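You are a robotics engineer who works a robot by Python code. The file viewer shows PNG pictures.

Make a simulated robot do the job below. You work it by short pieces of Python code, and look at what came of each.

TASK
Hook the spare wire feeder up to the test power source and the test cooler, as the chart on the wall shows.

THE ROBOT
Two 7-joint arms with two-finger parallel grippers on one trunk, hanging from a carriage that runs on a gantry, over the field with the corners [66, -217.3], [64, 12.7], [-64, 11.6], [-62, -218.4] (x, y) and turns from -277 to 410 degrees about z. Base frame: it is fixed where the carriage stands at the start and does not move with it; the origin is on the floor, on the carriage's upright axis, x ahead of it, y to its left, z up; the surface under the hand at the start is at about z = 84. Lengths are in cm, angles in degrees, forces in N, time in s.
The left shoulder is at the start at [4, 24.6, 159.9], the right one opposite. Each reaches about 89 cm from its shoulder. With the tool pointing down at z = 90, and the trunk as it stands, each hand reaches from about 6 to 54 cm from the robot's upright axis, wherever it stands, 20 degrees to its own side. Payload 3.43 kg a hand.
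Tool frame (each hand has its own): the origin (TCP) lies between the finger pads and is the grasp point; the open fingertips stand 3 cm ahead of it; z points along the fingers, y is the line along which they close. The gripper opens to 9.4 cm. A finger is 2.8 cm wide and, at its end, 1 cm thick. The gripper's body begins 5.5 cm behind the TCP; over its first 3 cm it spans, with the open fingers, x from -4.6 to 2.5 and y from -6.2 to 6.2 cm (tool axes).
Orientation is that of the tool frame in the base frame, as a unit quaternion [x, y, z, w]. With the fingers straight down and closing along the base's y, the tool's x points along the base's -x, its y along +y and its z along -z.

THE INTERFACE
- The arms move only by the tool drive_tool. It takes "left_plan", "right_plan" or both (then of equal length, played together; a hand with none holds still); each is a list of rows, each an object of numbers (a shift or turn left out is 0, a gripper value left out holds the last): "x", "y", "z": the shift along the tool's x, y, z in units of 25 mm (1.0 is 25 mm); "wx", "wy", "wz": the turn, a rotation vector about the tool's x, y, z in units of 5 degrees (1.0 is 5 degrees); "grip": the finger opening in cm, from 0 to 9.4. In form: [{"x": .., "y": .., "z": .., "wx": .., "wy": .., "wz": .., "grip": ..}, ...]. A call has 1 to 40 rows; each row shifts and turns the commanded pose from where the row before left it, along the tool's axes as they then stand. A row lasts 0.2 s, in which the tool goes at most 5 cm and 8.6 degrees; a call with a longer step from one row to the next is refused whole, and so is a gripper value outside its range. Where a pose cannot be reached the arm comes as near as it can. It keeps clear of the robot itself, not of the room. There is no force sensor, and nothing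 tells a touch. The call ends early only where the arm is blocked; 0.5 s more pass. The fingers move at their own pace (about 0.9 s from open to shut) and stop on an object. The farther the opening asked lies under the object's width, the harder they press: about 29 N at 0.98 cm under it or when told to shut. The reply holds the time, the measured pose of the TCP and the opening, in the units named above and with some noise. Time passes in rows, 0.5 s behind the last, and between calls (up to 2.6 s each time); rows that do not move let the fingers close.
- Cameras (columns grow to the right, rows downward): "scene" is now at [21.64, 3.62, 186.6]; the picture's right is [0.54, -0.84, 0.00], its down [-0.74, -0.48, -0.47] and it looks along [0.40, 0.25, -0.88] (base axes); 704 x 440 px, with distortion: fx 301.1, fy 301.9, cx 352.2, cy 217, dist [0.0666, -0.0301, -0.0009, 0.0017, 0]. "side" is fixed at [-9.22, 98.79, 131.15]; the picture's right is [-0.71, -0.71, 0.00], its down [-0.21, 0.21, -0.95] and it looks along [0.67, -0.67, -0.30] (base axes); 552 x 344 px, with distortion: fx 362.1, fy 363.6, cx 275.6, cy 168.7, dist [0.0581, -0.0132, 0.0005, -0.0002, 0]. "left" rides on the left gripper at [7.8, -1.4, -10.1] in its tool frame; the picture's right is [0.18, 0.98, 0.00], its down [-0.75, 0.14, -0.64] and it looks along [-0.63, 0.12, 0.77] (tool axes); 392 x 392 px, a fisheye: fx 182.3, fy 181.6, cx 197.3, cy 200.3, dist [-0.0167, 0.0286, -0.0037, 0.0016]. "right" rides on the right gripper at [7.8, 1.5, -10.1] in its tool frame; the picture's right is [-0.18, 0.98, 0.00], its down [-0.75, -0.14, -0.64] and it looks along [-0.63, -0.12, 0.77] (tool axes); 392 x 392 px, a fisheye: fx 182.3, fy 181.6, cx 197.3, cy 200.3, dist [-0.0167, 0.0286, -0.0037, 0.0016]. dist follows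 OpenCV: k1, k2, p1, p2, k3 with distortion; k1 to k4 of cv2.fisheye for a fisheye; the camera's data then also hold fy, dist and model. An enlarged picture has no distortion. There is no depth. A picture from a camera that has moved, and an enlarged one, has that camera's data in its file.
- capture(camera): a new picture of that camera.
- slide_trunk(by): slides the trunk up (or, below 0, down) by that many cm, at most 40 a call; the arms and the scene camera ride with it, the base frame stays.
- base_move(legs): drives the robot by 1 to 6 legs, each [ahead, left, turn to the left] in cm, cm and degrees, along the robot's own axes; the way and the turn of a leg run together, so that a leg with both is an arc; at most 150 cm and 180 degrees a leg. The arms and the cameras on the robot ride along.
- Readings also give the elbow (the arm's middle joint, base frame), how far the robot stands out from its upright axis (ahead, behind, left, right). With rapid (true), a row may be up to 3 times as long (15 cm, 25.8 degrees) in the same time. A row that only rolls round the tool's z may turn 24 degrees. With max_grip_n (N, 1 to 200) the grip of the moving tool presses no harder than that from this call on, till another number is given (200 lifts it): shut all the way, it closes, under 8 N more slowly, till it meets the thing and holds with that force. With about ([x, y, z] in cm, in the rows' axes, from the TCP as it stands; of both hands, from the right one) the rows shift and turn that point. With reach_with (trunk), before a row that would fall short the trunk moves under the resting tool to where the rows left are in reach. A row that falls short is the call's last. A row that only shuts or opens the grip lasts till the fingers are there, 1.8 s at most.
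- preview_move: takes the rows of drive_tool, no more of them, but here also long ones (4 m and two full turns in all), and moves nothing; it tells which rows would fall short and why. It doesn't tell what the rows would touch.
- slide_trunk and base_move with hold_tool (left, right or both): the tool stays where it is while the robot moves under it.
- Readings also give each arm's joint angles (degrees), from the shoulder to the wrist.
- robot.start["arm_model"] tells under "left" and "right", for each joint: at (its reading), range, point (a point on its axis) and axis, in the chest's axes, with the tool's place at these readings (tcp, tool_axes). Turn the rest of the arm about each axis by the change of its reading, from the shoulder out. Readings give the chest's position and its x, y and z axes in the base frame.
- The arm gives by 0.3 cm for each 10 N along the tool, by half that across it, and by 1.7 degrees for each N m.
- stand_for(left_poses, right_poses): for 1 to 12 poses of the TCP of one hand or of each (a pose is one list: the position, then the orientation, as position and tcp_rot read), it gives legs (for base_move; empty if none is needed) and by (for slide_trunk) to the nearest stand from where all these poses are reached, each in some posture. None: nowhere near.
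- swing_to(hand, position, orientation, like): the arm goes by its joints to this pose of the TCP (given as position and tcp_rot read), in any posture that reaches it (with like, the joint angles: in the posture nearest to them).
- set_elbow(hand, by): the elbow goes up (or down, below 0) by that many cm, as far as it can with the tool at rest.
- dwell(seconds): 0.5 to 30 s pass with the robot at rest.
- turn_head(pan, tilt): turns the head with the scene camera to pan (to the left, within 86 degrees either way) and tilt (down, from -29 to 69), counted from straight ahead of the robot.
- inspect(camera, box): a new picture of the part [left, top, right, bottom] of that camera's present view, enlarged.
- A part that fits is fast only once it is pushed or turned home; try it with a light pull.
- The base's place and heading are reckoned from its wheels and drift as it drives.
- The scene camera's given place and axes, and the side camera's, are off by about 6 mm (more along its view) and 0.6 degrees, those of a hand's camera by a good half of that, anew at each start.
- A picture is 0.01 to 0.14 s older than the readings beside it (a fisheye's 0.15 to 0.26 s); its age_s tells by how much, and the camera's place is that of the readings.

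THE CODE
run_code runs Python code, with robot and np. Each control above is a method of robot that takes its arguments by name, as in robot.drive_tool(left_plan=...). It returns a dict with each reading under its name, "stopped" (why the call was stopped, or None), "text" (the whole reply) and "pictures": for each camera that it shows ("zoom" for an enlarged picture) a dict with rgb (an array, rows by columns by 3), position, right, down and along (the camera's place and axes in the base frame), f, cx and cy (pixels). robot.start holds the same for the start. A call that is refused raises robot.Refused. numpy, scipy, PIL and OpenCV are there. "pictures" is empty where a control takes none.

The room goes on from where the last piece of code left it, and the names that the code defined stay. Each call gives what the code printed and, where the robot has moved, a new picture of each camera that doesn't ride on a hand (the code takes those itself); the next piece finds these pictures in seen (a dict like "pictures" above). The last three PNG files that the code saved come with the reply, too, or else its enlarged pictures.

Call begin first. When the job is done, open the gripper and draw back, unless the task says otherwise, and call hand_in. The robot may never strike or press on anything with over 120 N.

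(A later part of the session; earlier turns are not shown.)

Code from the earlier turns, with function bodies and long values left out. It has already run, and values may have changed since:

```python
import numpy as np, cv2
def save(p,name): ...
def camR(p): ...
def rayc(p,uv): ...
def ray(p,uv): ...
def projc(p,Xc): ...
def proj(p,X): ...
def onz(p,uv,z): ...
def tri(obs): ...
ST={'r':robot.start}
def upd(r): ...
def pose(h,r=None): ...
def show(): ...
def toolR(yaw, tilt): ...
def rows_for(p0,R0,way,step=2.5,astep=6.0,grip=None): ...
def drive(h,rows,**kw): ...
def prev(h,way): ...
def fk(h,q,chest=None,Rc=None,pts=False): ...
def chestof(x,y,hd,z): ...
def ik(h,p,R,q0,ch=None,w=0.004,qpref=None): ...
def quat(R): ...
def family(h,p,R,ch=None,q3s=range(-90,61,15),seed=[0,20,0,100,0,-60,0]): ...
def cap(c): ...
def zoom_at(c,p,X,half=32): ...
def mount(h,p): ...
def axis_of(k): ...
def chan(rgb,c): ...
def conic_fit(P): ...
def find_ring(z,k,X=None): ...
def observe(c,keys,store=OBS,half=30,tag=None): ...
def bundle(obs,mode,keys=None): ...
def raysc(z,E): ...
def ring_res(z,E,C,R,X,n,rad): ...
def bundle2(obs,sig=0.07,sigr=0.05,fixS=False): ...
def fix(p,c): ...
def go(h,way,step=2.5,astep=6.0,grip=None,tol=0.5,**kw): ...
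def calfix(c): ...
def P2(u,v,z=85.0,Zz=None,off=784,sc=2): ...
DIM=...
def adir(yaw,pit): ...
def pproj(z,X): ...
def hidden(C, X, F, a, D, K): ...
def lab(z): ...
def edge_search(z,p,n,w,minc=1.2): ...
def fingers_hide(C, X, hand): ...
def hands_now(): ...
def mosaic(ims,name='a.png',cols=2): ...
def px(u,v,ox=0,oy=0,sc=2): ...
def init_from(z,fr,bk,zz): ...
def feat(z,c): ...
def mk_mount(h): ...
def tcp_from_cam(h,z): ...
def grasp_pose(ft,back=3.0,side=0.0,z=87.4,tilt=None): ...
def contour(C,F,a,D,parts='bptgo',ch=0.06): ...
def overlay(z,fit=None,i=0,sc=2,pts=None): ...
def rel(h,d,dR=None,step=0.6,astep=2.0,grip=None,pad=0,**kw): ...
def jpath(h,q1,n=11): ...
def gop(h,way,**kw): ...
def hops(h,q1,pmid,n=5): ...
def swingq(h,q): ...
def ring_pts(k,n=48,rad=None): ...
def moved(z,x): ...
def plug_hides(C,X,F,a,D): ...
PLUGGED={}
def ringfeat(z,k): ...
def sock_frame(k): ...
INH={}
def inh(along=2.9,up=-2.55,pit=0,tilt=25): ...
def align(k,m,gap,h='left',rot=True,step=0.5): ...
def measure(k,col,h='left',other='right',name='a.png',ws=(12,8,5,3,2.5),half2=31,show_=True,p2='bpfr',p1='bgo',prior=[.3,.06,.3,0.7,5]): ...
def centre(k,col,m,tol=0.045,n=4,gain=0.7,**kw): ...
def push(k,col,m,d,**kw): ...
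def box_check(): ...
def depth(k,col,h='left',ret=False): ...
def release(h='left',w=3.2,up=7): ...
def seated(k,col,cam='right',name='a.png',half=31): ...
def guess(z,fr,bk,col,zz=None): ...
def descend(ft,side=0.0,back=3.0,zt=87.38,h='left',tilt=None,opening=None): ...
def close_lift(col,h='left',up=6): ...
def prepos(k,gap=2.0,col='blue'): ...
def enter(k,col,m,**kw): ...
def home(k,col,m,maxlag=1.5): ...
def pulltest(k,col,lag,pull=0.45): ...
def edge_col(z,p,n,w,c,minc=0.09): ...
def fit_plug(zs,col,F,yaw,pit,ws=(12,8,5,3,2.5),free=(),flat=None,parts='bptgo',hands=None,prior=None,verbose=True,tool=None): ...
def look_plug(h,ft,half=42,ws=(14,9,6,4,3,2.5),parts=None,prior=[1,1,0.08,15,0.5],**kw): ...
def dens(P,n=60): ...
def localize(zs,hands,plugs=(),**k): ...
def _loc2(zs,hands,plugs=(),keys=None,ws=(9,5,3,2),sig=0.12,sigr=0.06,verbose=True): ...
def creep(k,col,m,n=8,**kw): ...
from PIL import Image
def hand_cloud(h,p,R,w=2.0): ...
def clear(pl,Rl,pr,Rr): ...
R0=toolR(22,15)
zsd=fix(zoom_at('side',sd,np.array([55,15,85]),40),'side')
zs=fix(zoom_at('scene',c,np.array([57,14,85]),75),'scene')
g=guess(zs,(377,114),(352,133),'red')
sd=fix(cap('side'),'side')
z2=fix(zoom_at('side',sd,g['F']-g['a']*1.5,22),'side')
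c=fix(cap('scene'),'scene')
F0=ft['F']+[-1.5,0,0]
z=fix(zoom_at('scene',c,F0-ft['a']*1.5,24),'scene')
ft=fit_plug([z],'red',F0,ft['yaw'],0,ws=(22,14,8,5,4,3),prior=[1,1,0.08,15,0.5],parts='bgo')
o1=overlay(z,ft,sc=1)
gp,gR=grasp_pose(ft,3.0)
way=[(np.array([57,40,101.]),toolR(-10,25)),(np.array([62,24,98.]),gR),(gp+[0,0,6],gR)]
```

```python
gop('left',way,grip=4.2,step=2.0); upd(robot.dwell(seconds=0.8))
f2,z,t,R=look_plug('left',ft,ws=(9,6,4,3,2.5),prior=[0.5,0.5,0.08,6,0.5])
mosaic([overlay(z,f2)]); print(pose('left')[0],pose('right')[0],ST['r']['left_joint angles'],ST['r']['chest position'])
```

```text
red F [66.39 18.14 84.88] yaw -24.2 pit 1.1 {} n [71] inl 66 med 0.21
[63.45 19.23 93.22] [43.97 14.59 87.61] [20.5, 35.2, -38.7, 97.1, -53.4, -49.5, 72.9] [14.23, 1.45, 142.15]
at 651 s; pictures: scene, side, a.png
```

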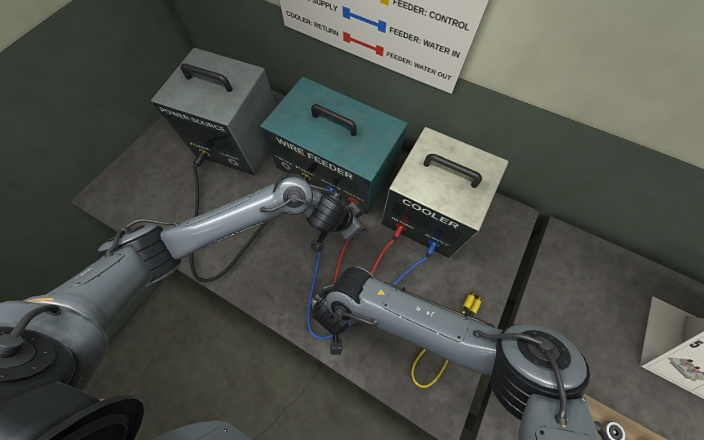

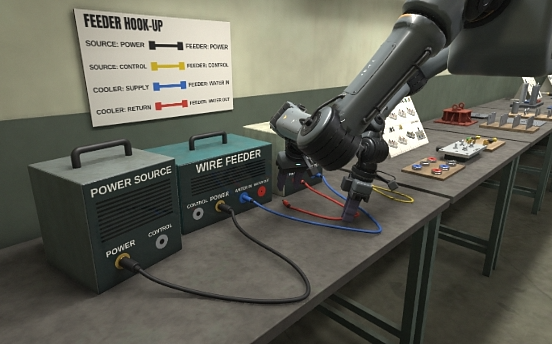

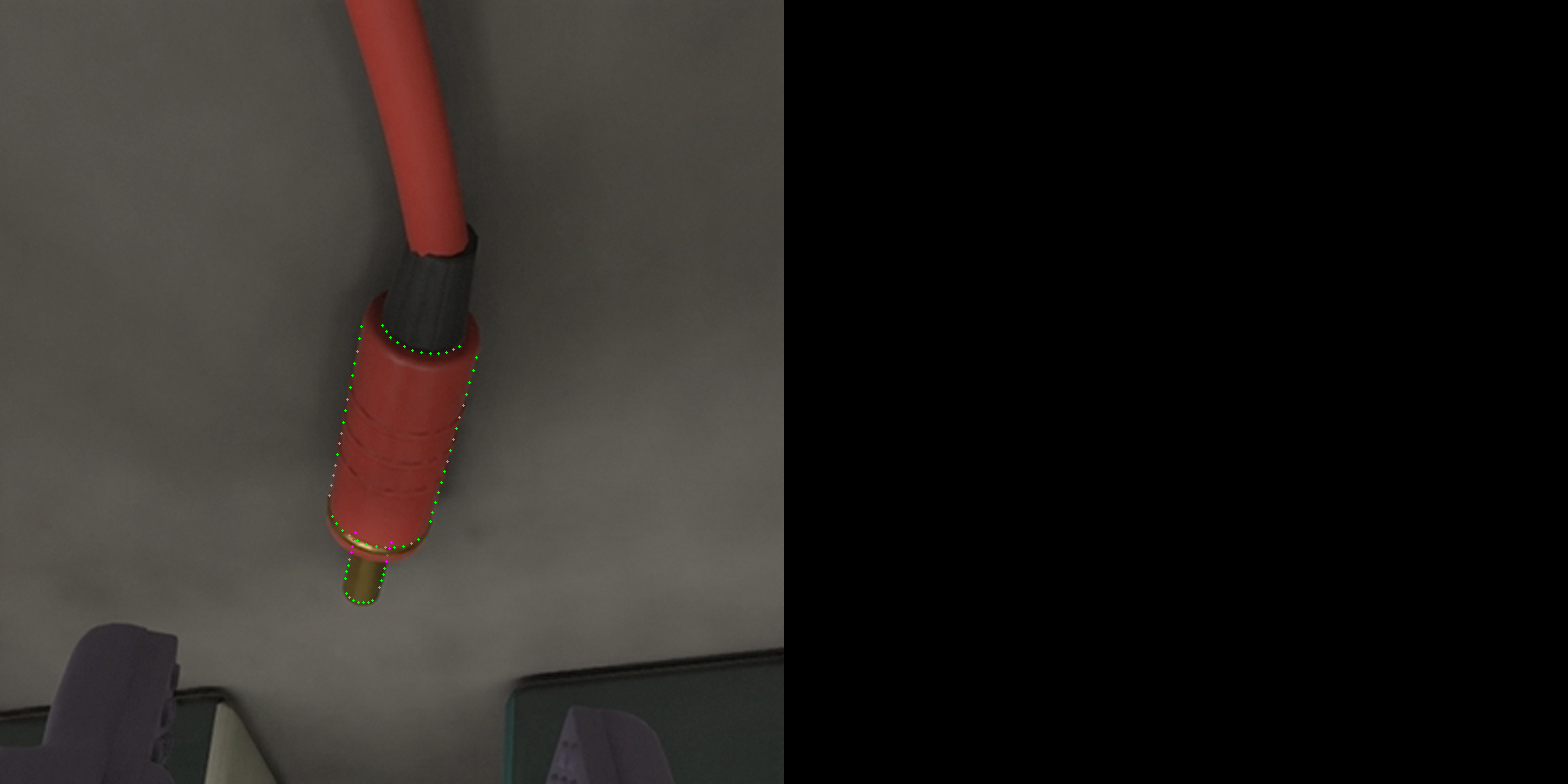

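```python
ft=f2
a,b=descend(ft,0.0,3.0,opening=3.2)
c_=close_lift('red',up=0.8)
mosaic([b,c_])
```

```text
red F [66.26 18.05 84.88] yaw -24.0 pit 0.3 {} n [69] inl 53 med 0.43
correction [-0.43 -0.19 -2.44]
down at [63.34 19.4  87.41]
width 1.36
width 1.36
at 659 s; pictures: scene, side, a.png
```

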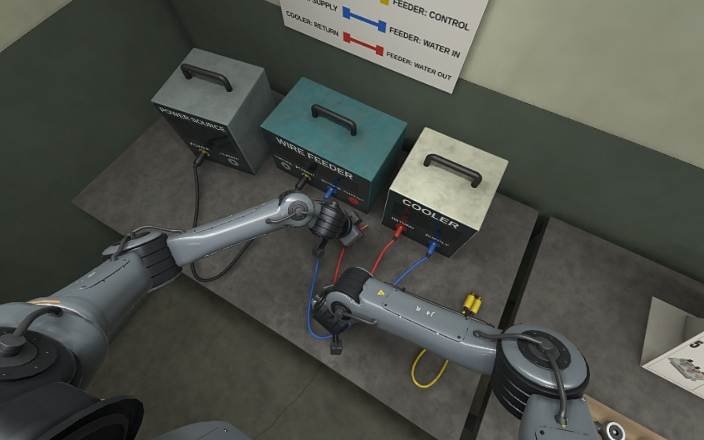

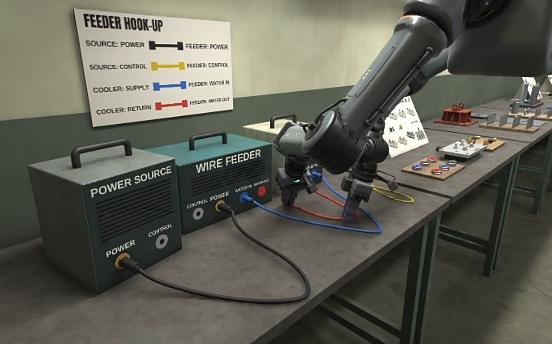

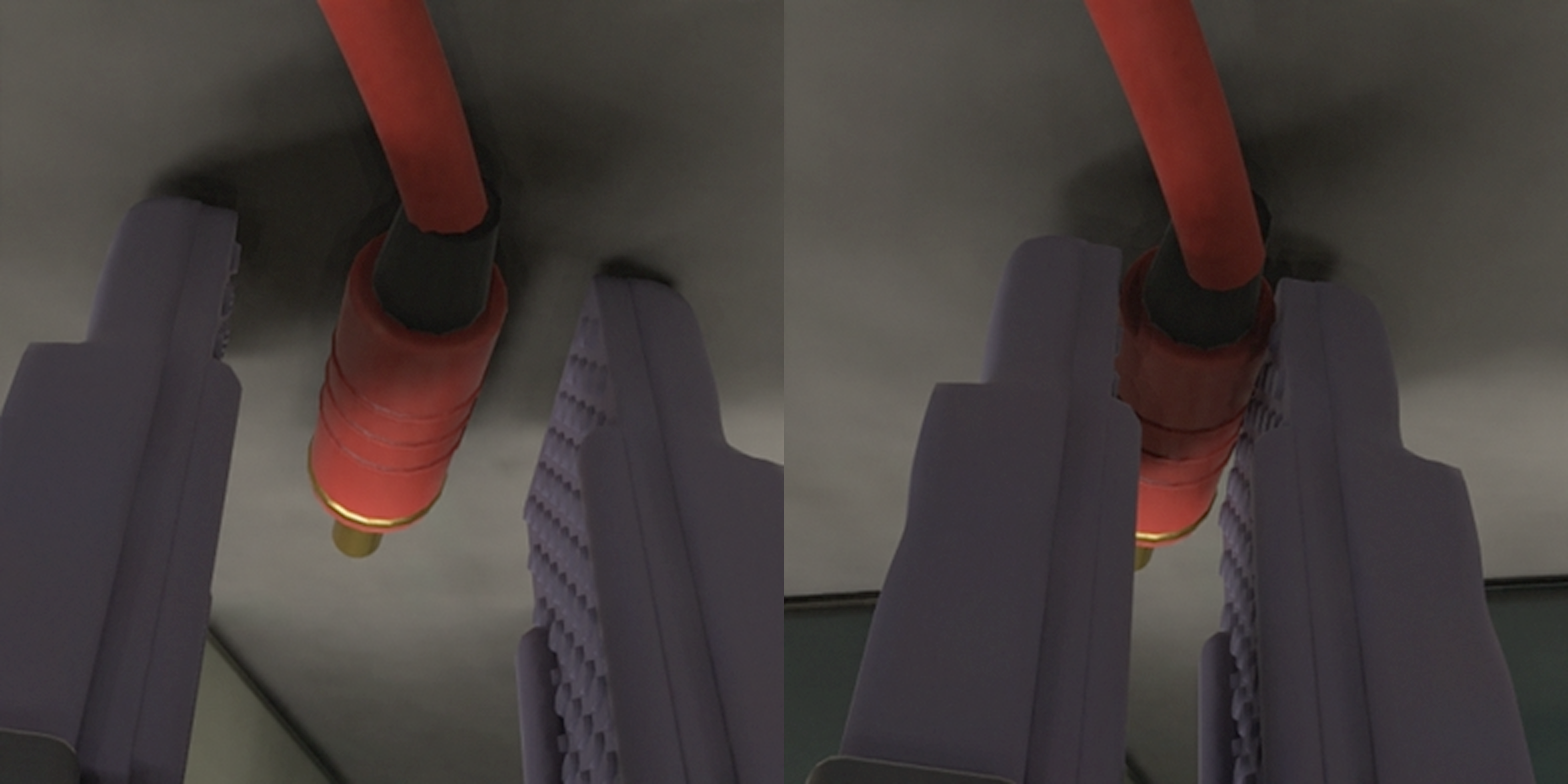

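```python
upd(robot.drive_tool(right_plan=[dict(grip=1.4),dict(grip=2.0),dict(grip=2.8),dict(grip=2.8)]))
p,R=pose('right'); rel('right',-R[:,2]*7,step=1.0)
gop('right',[(np.array([47,3,99.]),toolR(60,25))])
INH.update(inh(3.1,-2.6,-0.5)); INH['F'][1]=-0.08
pp,RR=prepos('fO',2.3,'red'); print(pp)
p,R=pose('left'); gop('left',[(p+[-0.5,0.5,3.5],R),(pp,RR)],step=1.0,astep=3)
gop('right',[(np.array([58,4,98.]),toolR(82,33)),(np.array([62,6,96.]),toolR(82,33))],grip=9.4)
upd(robot.dwell(seconds=1.0)); print(clear(*pose('left'),*pose('right')),ST['r']['left_width'])
m=measure('fO','red')
```

```text
miss right [ 0.54  0.19 -0.24] 1.08
["right joints allow a turn about the tool's z of: [70.0, -300.0]"]
[64.07 24.18 91.56]
(np.float64(9.0), array([60.4,  9. , 94.2])) 1.36
red F [67.5  24.1  88.91] yaw 0.6 pit 1.6 {} n [26, 40] inl 58 med 0.44
TIP along,left,up [-1.99 -0.03 -0.04] FACE [-3.39 -0.03 -0.08] dyaw 0.1 pitch 1.6 | in tool F [-1.86 -0.08  3.83] a [-0.91 -0.    0.41]
at 669 s; pictures: scene, side, a.png
```

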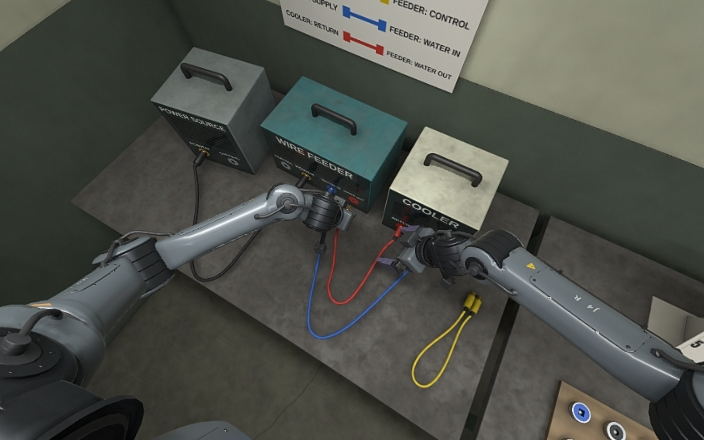

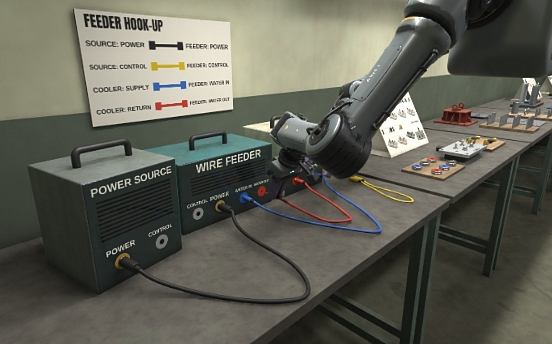

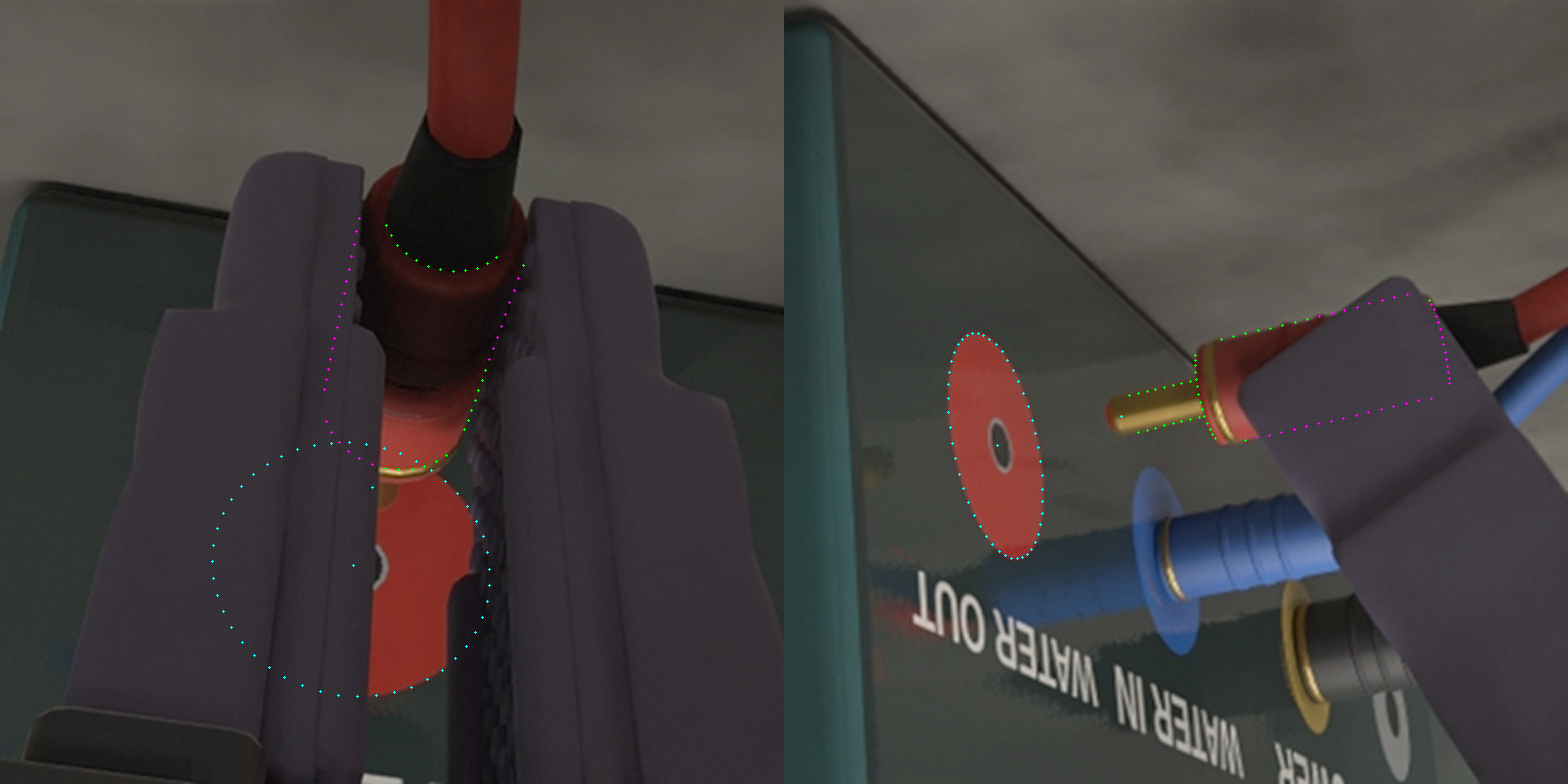

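```python
m=enter('fO','red',m)
```

```text
moved [1.37 0.05 0.17] read [ 1.4  -0.02  0.34]
red F [68.82 24.13 89.1 ] yaw 0.4 pit 0.1 {} n [26, 40] inl 55 med 0.39
TIP along,left,up [-0.67 -0.01  0.11] FACE [-2.07 -0.01  0.11] dyaw -0.1 pitch 0.1 | in tool F [-1.86 -0.09  3.84] a [-0.91 -0.    0.4 ]
moved [ 0.37  0.01 -0.11] read [ 0.3  -0.17 -0.17]
red F [69.18 24.11 88.98] yaw 0.4 pit 0.2 {} n [24, 39] inl 56 med 0.48
TIP along,left,up [-0.31 -0.04  0.  ] FACE [-1.71 -0.04 -0.  ] dyaw -0.1 pitch 0.2 | in tool F [-1.87 -0.08  3.84] a [-0.91 -0.    0.4 ]
push 0.76 [ 0.39  0.15 -0.05]
red F [69.5  24.14 88.96] yaw 0.5 pit 0.2 {} n [23, 34] inl 44 med 0.39
TIP along,left,up [ 0.   -0.01 -0.02] FACE [-1.4  -0.01 -0.03] dyaw 0.0 pitch 0.2 | in tool F [-1.87 -0.08  3.84] a [-0.92  0.    0.4 ]
at 675 s; pictures: scene, side, a.png
```

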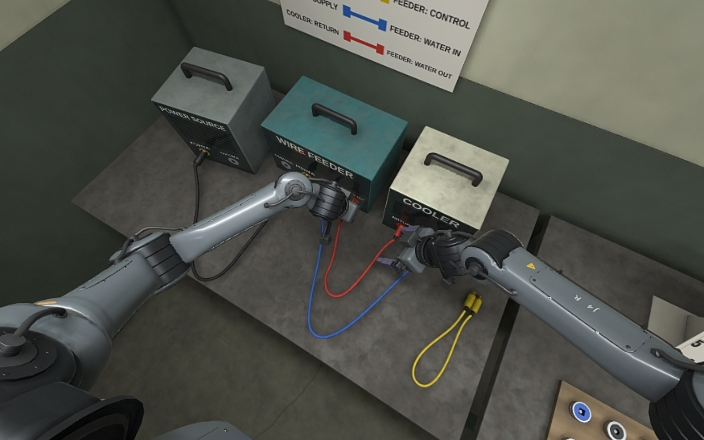

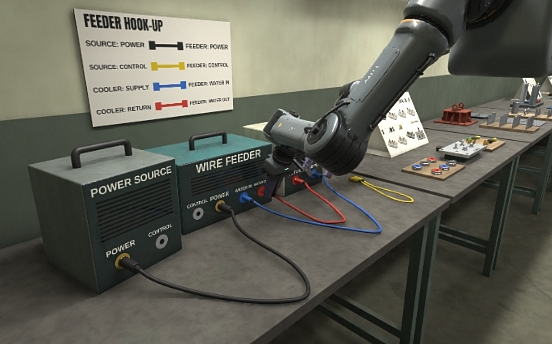

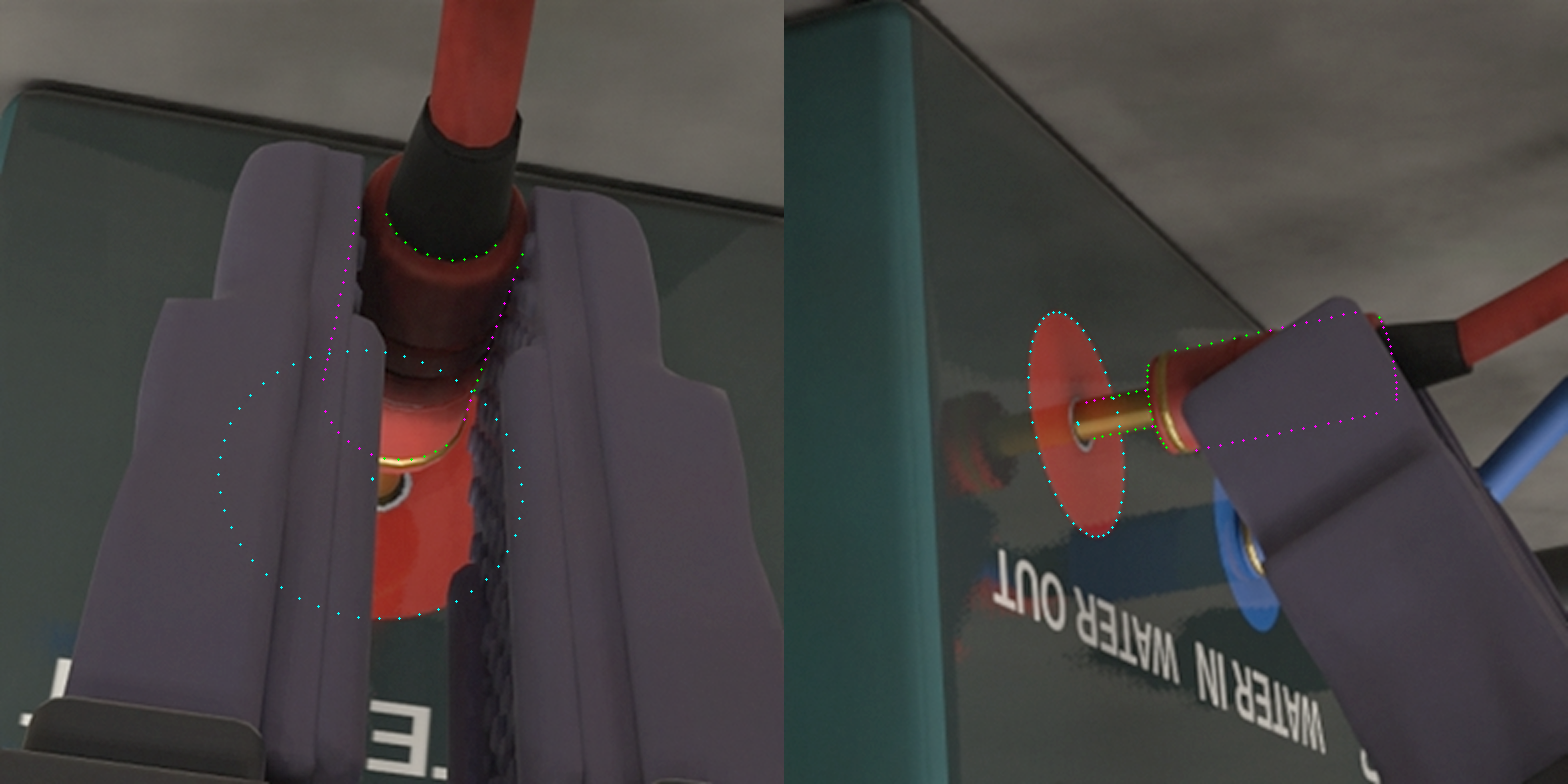

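```python
m=push('fO','red',m,0.25)
```

```text
push 0.25 [ 0.53 -0.09  0.08]
red F [70.04 24.22 88.98] yaw 1.3 pit 0.9 {} n [26, 25] inl 37 med 0.60
TIP along,left,up [0.55 0.08 0.01] FACE [-0.85  0.06 -0.01] dyaw 0.7 pitch 0.9 | in tool F [-1.88 -0.03  3.82] a [-0.92  0.01  0.39]
at 677 s; pictures: scene, side, a.png
```

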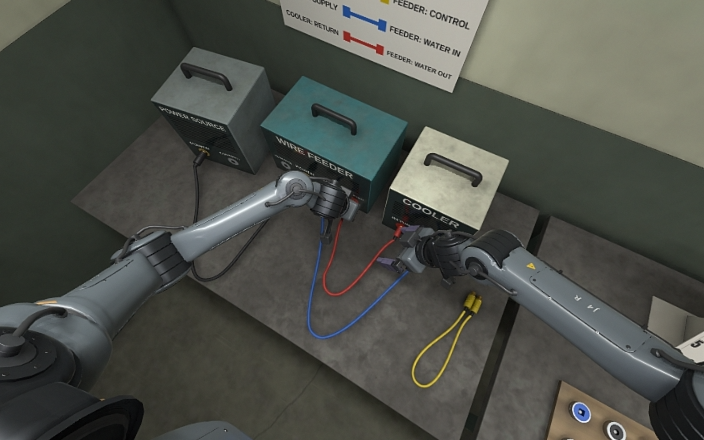

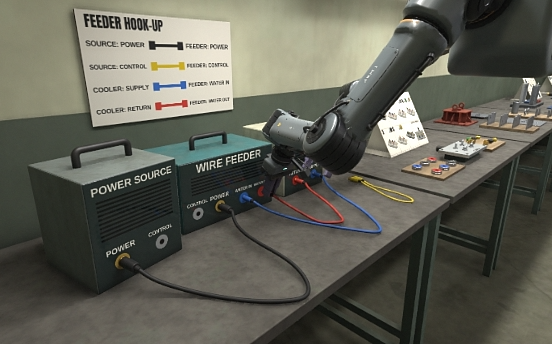

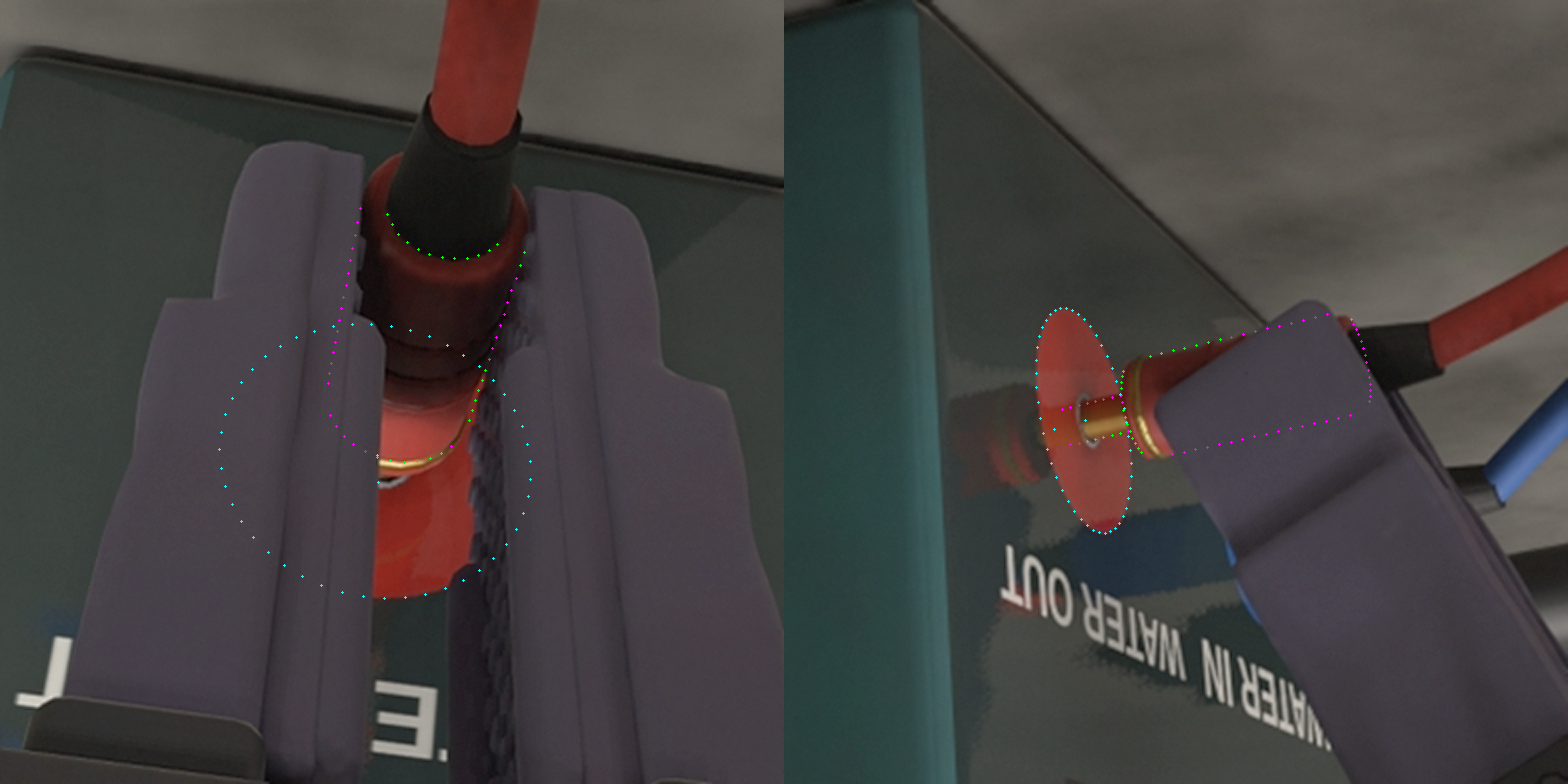

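```python
m['Ft']=np.array([-1.87,-0.08,3.84]); m['at']=np.array([-0.915,0,0.403])
lag,ok=home('fO','red',m,maxlag=1.5); print(lag,ok)
if ok: print('held',pulltest('fO','red',lag))
mosaic([seated('fO','red')])
```

```text
face [-0.855, 0.011, -0.034] slip {'g': 0.03, 'o': -0.028} chest [14.21, 1.58, 141.87]
face [-0.578, 0.016, -0.025] slip {'g': 0.029, 'o': -0.03} chest [14.17, 1.59, 141.87]
   lag 0.32
face [-0.468, 0.015, -0.079] slip {'g': 0.077, 'o': -0.051} chest [14.06, 1.43, 141.89]
   lag 0.51
face [-0.364, 0.012, -0.186] slip {'g': 0.182, 'o': -0.089} chest [14.09, 1.57, 141.85]
   lag 0.71
face [0.031, 0.013, -0.221] slip {'g': 0.227, 'o': -0.106} chest [14.12, 1.57, 141.85]
   lag 0.61
face [0.032, 0.014, -0.208] slip {'g': 0.222, 'o': -0.113} chest [14.08, 1.57, 141.85]
0.7632143470903101 True
face [0.031, 0.014, -0.207] slip {'g': 0.222, 'o': -0.115} chest [14.08, 1.57, 141.85]
pulled: face [0.023, 0.012, -0.135] slip {'g': 0.139, 'o': -0.088} chest [14.3, 1.51, 141.88]
face [0.034, 0.022, -0.143] slip {'g': 0.136, 'o': -0.084} chest [14.28, 1.63, 141.91]
held True
fO face [-0.01  0.    0.02] pitch 1.9 n 16
at 686 s; pictures: scene, side, a.png
```

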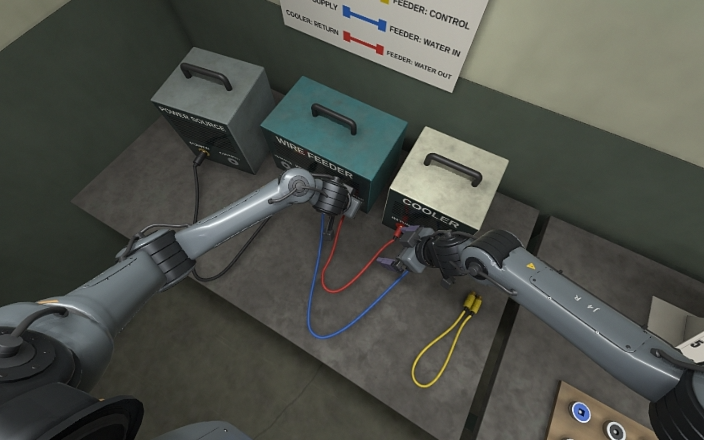

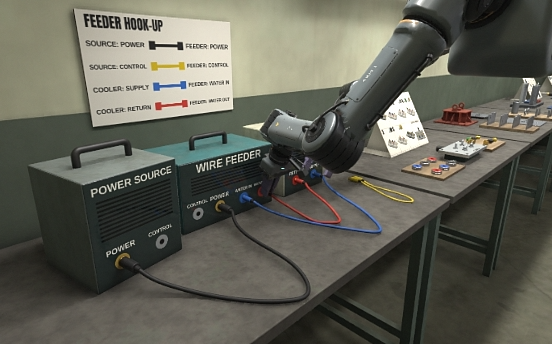

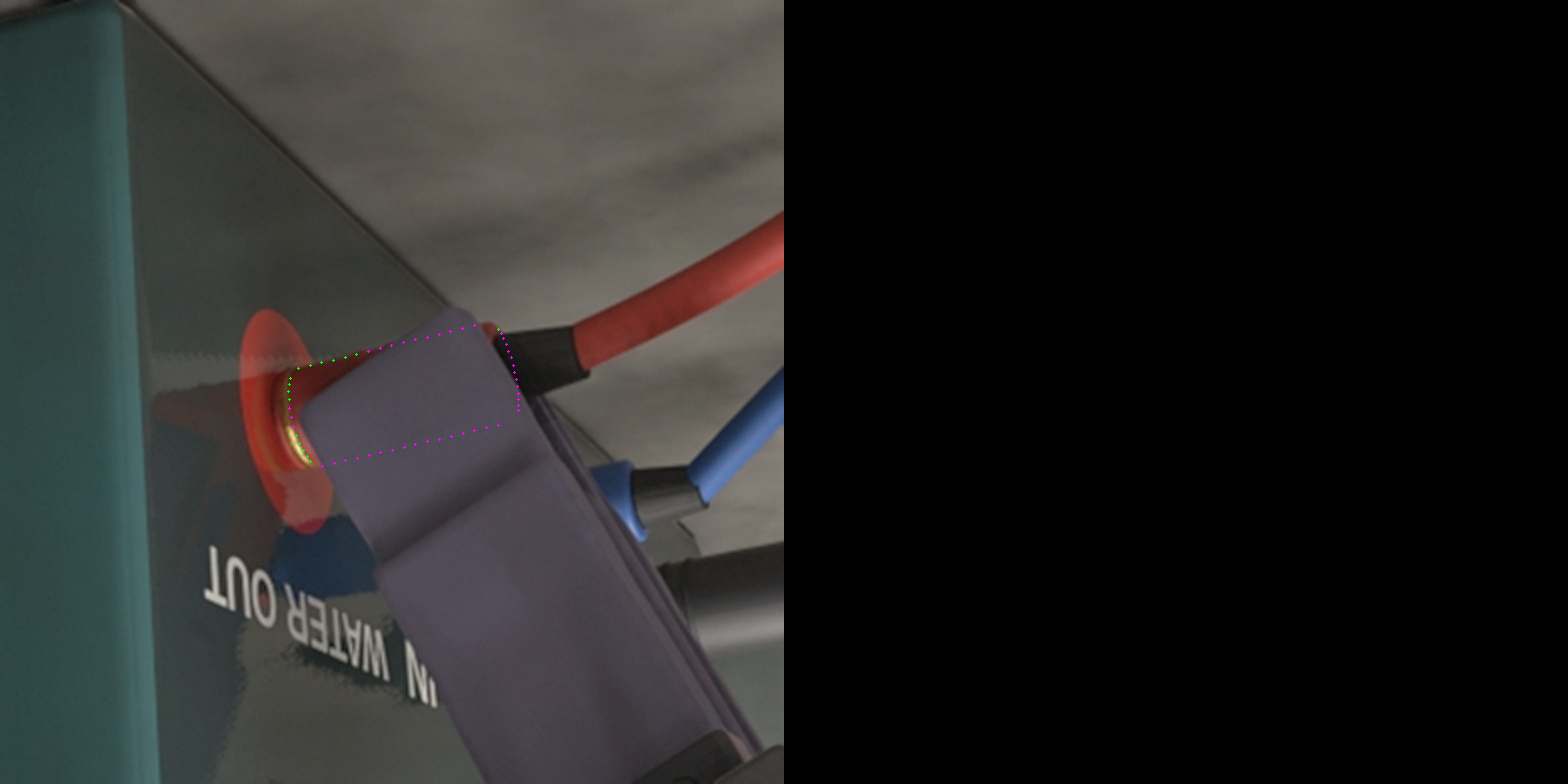

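```python
release('left',3.0,8); PLUGGED['fO']='red'
a=seated('fO','red'); 
gop('left',[(np.array([56,34,102.]),toolR(0,25))])
b=seated('fI','blue')
mosaic([a,b])
```

```text
fO face [-0.01 -0.    0.02] pitch 1.3 n 45
fI face [-0.    0.    0.03] pitch 0.6 n 45
at 693 s; pictures: scene, side, a.png
```

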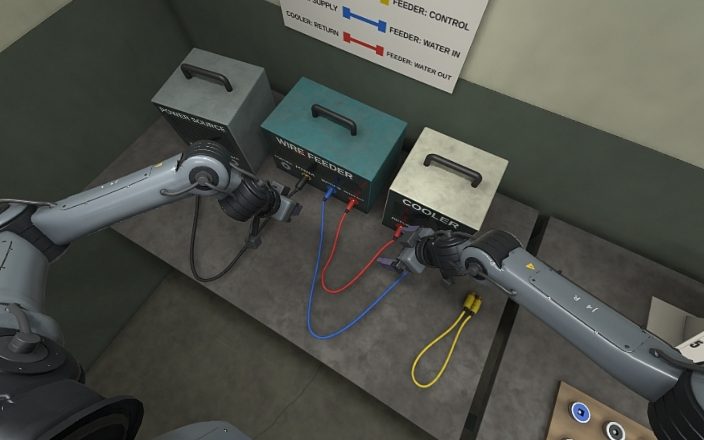

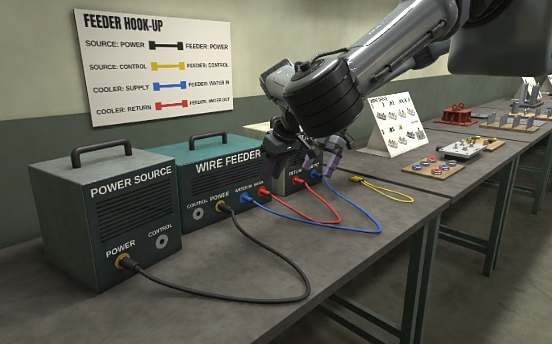

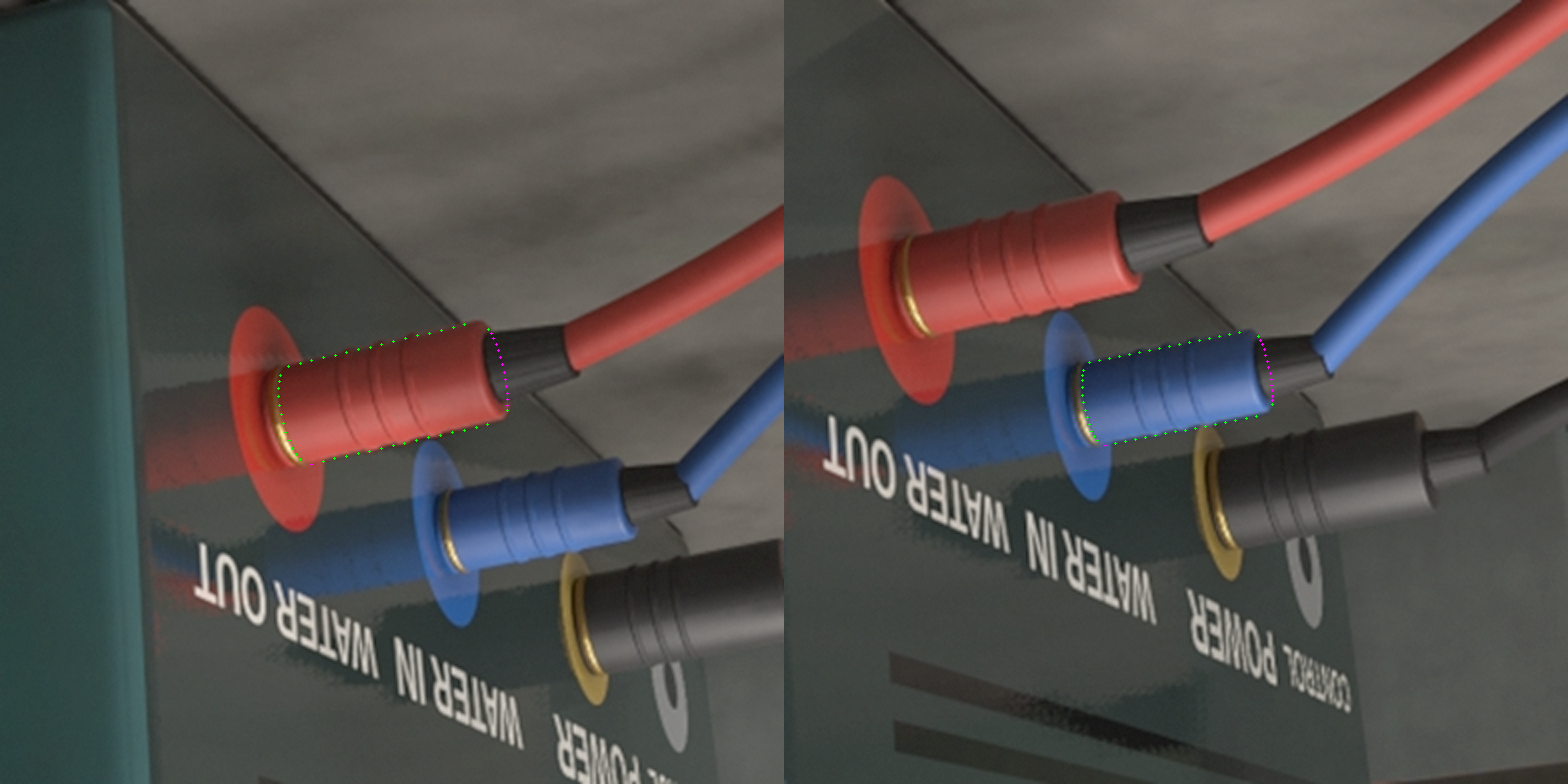

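```python
gop('right',[(np.array([58,-4,101.]),toolR(60,25)),(np.array([61,-17.5,96.]),toolR(10,20))],grip=7.0); upd(robot.dwell(seconds=0.6))
c=fix(cap('right'),'right'); zr=fix(zoom_at('right',c,np.array([60,-17.5,85]),45),'right')
cl=fix(cap('left'),'left'); 
cs=fix(cap('scene'),'scene'); 
mosaic([overlay(zr),np.array(Image.fromarray(c['rgb']).resize((784,784),Image.LANCZOS))])
for tl in (15,25):
    out=family('left',np.array([60,-17.5,87.3]),toolR(0,tl),seed=[20,35,-38,97,-53,-50,73]); print(tl,[(round(a),np.round(q).tolist()) for a,q in out])
```

```text
15 [(1, [34.0, -22.0, -60.0, 40.0, -16.0, -67.0, 78.0])]
25 [(1, [48.0, -22.0, -90.0, 38.0, -40.0, -53.0, 124.0]), (5, [36.0, -18.0, -75.0, 46.0, -16.0, -65.0, 90.0])]
at 697 s; pictures: scene, side, a.png
```

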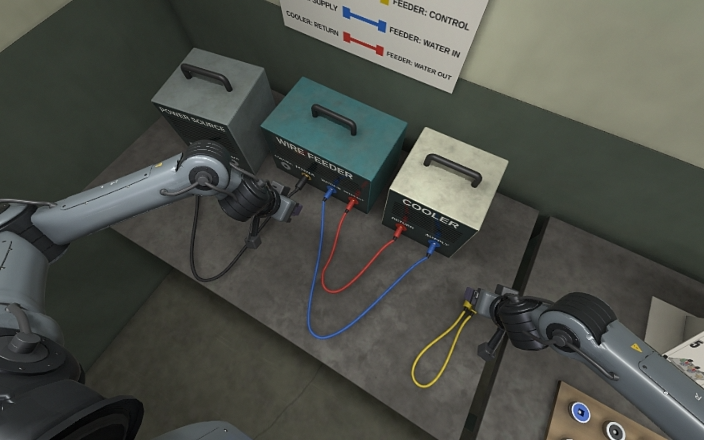

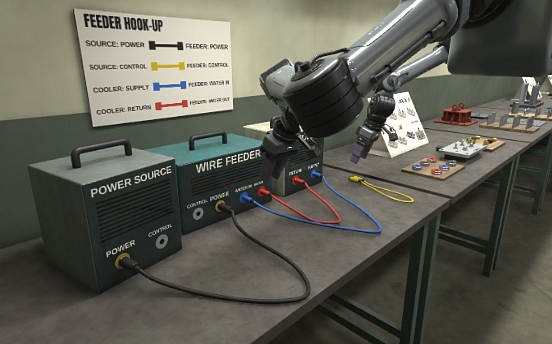

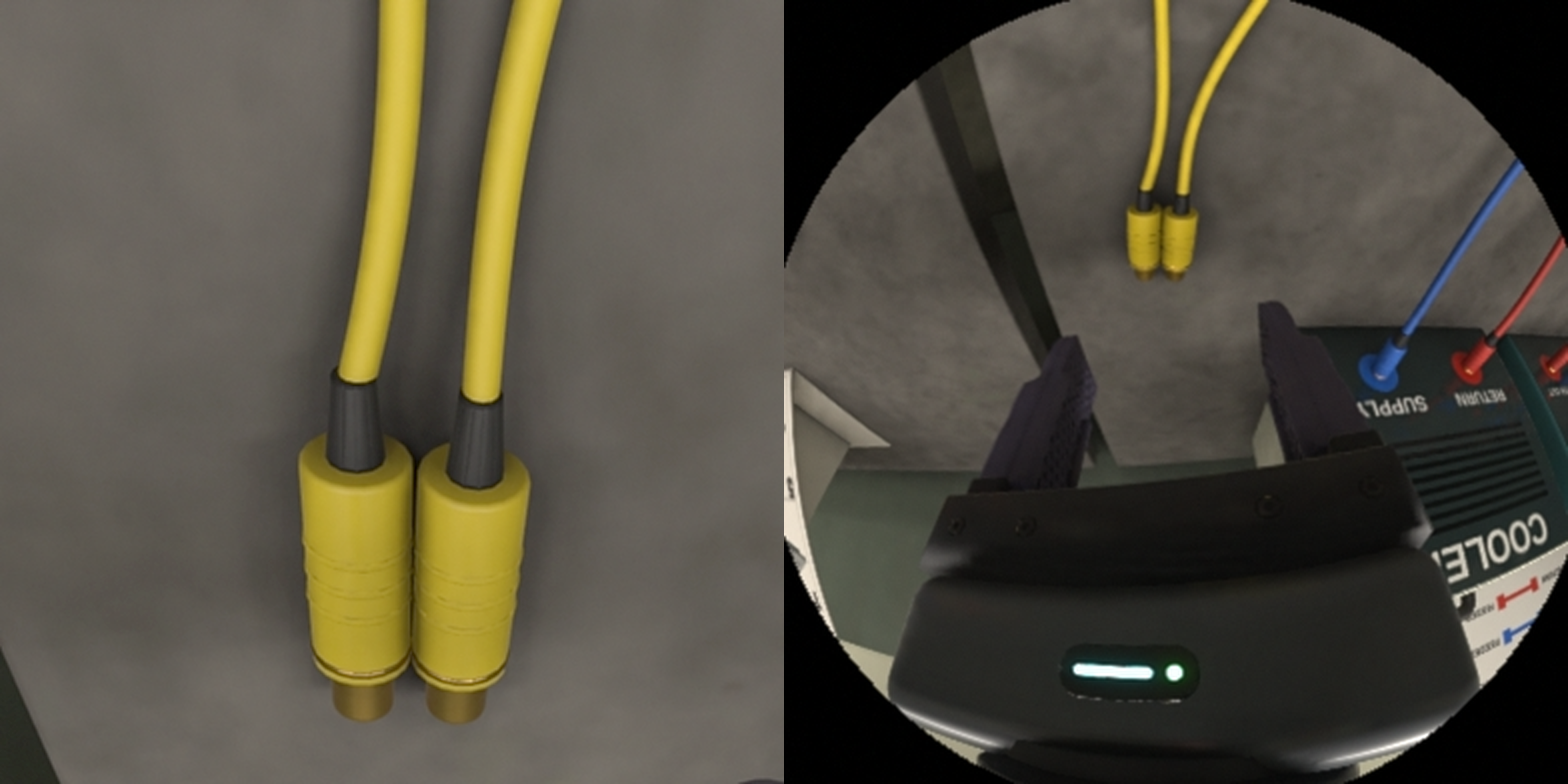

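```python
g1=guess(zr,px(361,660),px(356,455),'yellow'); g2=guess(zr,px(459,668),px(475,470),'yellow')
f1=fit_plug([zr],'yellow',g1['F'],g1['yaw'],0,ws=(10,6,4,3),prior=[1,1,0.08,15,0.5],parts='bptgo',free=('sg','rb','Lp'))
f2=fit_plug([zr],'yellow',g2['F'],g2['yaw'],0,ws=(10,6,4,3),prior=[1,1,0.08,15,0.5],parts='bptgo',free=('sg','rb','Lp'))
mosaic([overlay(zr,f1),overlay(zr,f2)])
for P_,yw in (((58,-7,87.3),-20),((58,-6,87.3),-25),((60,-6,87.3),-15)):
  for tl in (15,25):
    out=family('left',np.array(P_),toolR(yw,tl),seed=[20,35,-38,97,-53,-50,73]); print(P_,yw,tl,[(round(a),np.round(q).astype(int).tolist()) for a,q in out])
```

```text
guess [ 63.57 -18.5   84.9 ] -3.8 3.74
guess [ 63.86 -16.67  84.9 ] -4.5 3.71
yellow F [ 63.4  -18.5   84.96] yaw -3.2 pit -0.0 {'sg': 0.026, 'rb': 0.436, 'Lp': 1.123} n [59] inl 57 med 0.28
yellow F [ 63.76 -16.67  84.93] yaw -5.1 pit -0.0 {'sg': 0.121, 'rb': 0.425, 'Lp': 0.961} n [57] inl 55 med 0.23
(58, -7, 87.3) -20 15 [(23, [51, 0, -90, 66, -56, -44, 120]), (24, [42, 1, -75, 67, -55, -55, 105]), (23, [30, 0, -60, 69, -45, -66, 83]), (13, [11, -10, -45, 73, 21, -73, 5])]
(58, -7, 87.3) -20 25 [(29, [46, 6, -90, 75, -40, -53, 109]), (30, [34, 7, -75, 77, -30, -61, 85]), (26, [18, 3, -60, 79, -3, -66, 45]), (13, [5, -10, -45, 77, 29, -61, -4])]
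(58, -6, 87.3) -25 15 [(26, [51, 3, -90, 69, -55, -42, 115]), (26, [42, 3, -75, 69, -55, -53, 101]), (25, [30, 2, -60, 71, -48, -64, 81]), (19, [13, -4, -45, 76, -3, -74, 24])]
(58, -6, 87.3) -25 25 [(32, [47, 9, -90, 78, -39, -51, 104]), (33, [34, 10, -75, 79, -32, -58, 82]), (29, [20, 6, -60, 81, -14, -64, 50]), (18, [6, -5, -45, 80, 18, -63, 2]), (2, [-2, -21, -30, 78, 36, -55, -33])]
(60, -6, 87.3) -15 15 [(23, [53, 0, -90, 63, -56, -42, 124]), (24, [43, 1, -75, 64, -55, -53, 109]), (23, [33, 0, -60, 66, -46, -65, 88]), (15, [14, -8, -45, 72, 10, -74, 21])]
(60, -6, 87.3) -15 25 [(28, [48, 5, -90, 72, -41, -53, 114]), (30, [36, 7, -75, 74, -32, -61, 91]), (26, [21, 3, -60, 76, -5, -67, 51]), (14, [8, -9, -45, 74, 29, -62, 2]), (0, [2, -23, -30, 72, 42, -52, -27])]
at 697 s; pictures: a.png
```

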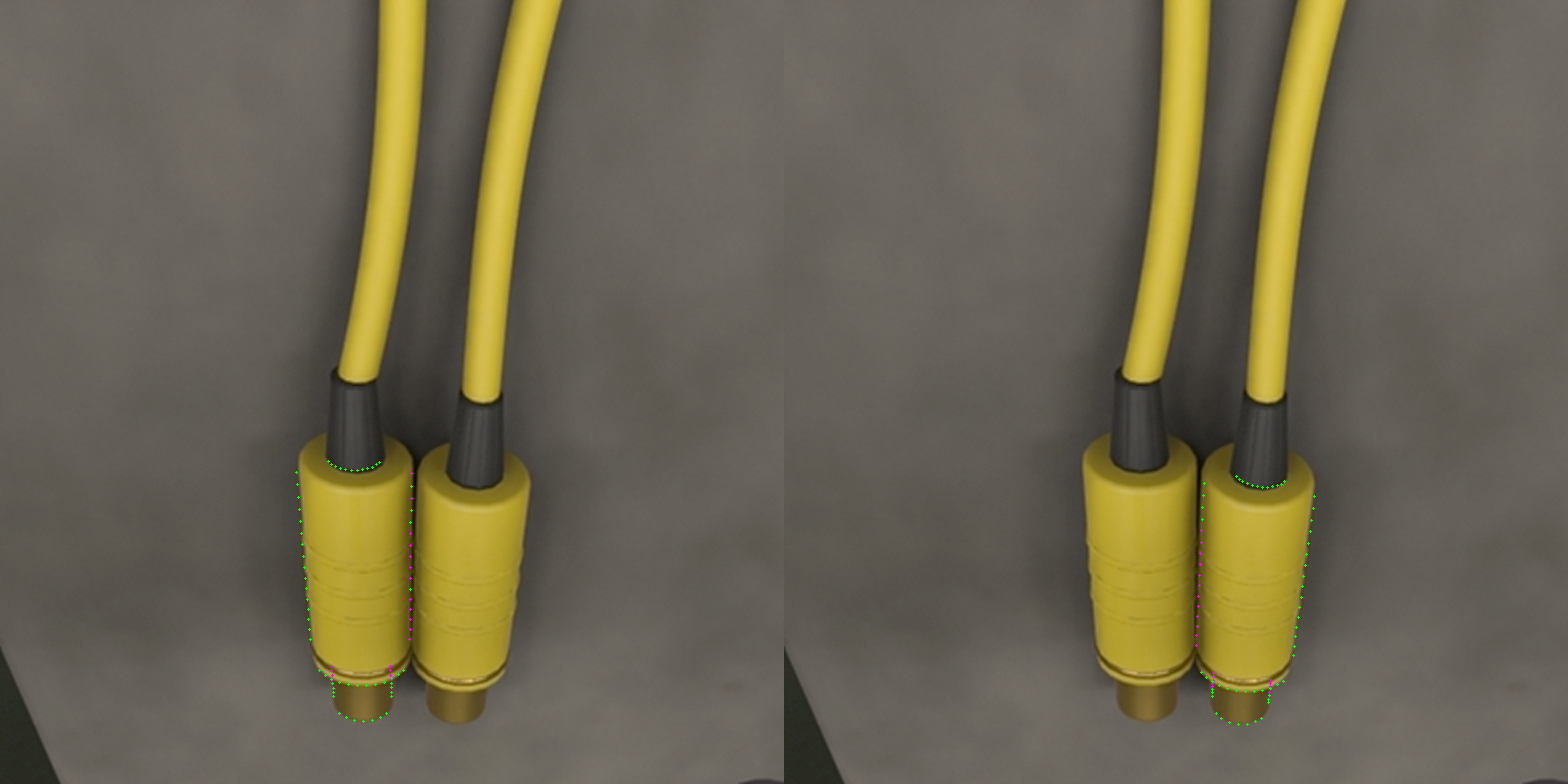

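```python
DIM['yellow']['rb']=0.43
Rg=toolR(-4,15); Pg=np.array([60.9,-17.42,87.3])
print(ST['r']['right_joint angles'])
print(prev('right',[(Pg+[0,0,4],Rg),(Pg,Rg),(Pg+[0,0,3],Rg),(np.array([59,-7.5,90.3]),toolR(-20,15)),(np.array([59,-7.5,87.3]),toolR(-20,15))]))
gop('right',[(Pg+[0,0,4],Rg),(Pg,Rg)],step=1.0,grip=5.4)
upd(robot.dwell(seconds=0.5))
c=fix(cap('right'),'right'); a=overlay(fix(zoom_at('right',c,np.array([61.5,-17.5,85]),50),'right'))
upd(robot.drive_tool(right_plan=[dict(grip=4.6),dict(grip=4.0),dict(grip=3.7),dict(grip=0.0)],max_grip_n=14)); upd(robot.dwell(seconds=0.6)); print(ST['r']['right_width'],pose('right')[0])
rel('right',[0,0,2.5],step=0.6); print(ST['r']['right_width'])
c=fix(cap('right'),'right'); b=overlay(fix(zoom_at('right',c,np.array([61.5,-17.5,87.5]),50),'right'))
mosaic([a,b])
```

```text
[70.8, 43.8, -104.4, 104.6, -50.0, -34.0, 131.1]
every row is in reach
3.42 [ 60.65 -17.31  87.5 ]
3.42
at 709 s; pictures: scene, side, a.png
```

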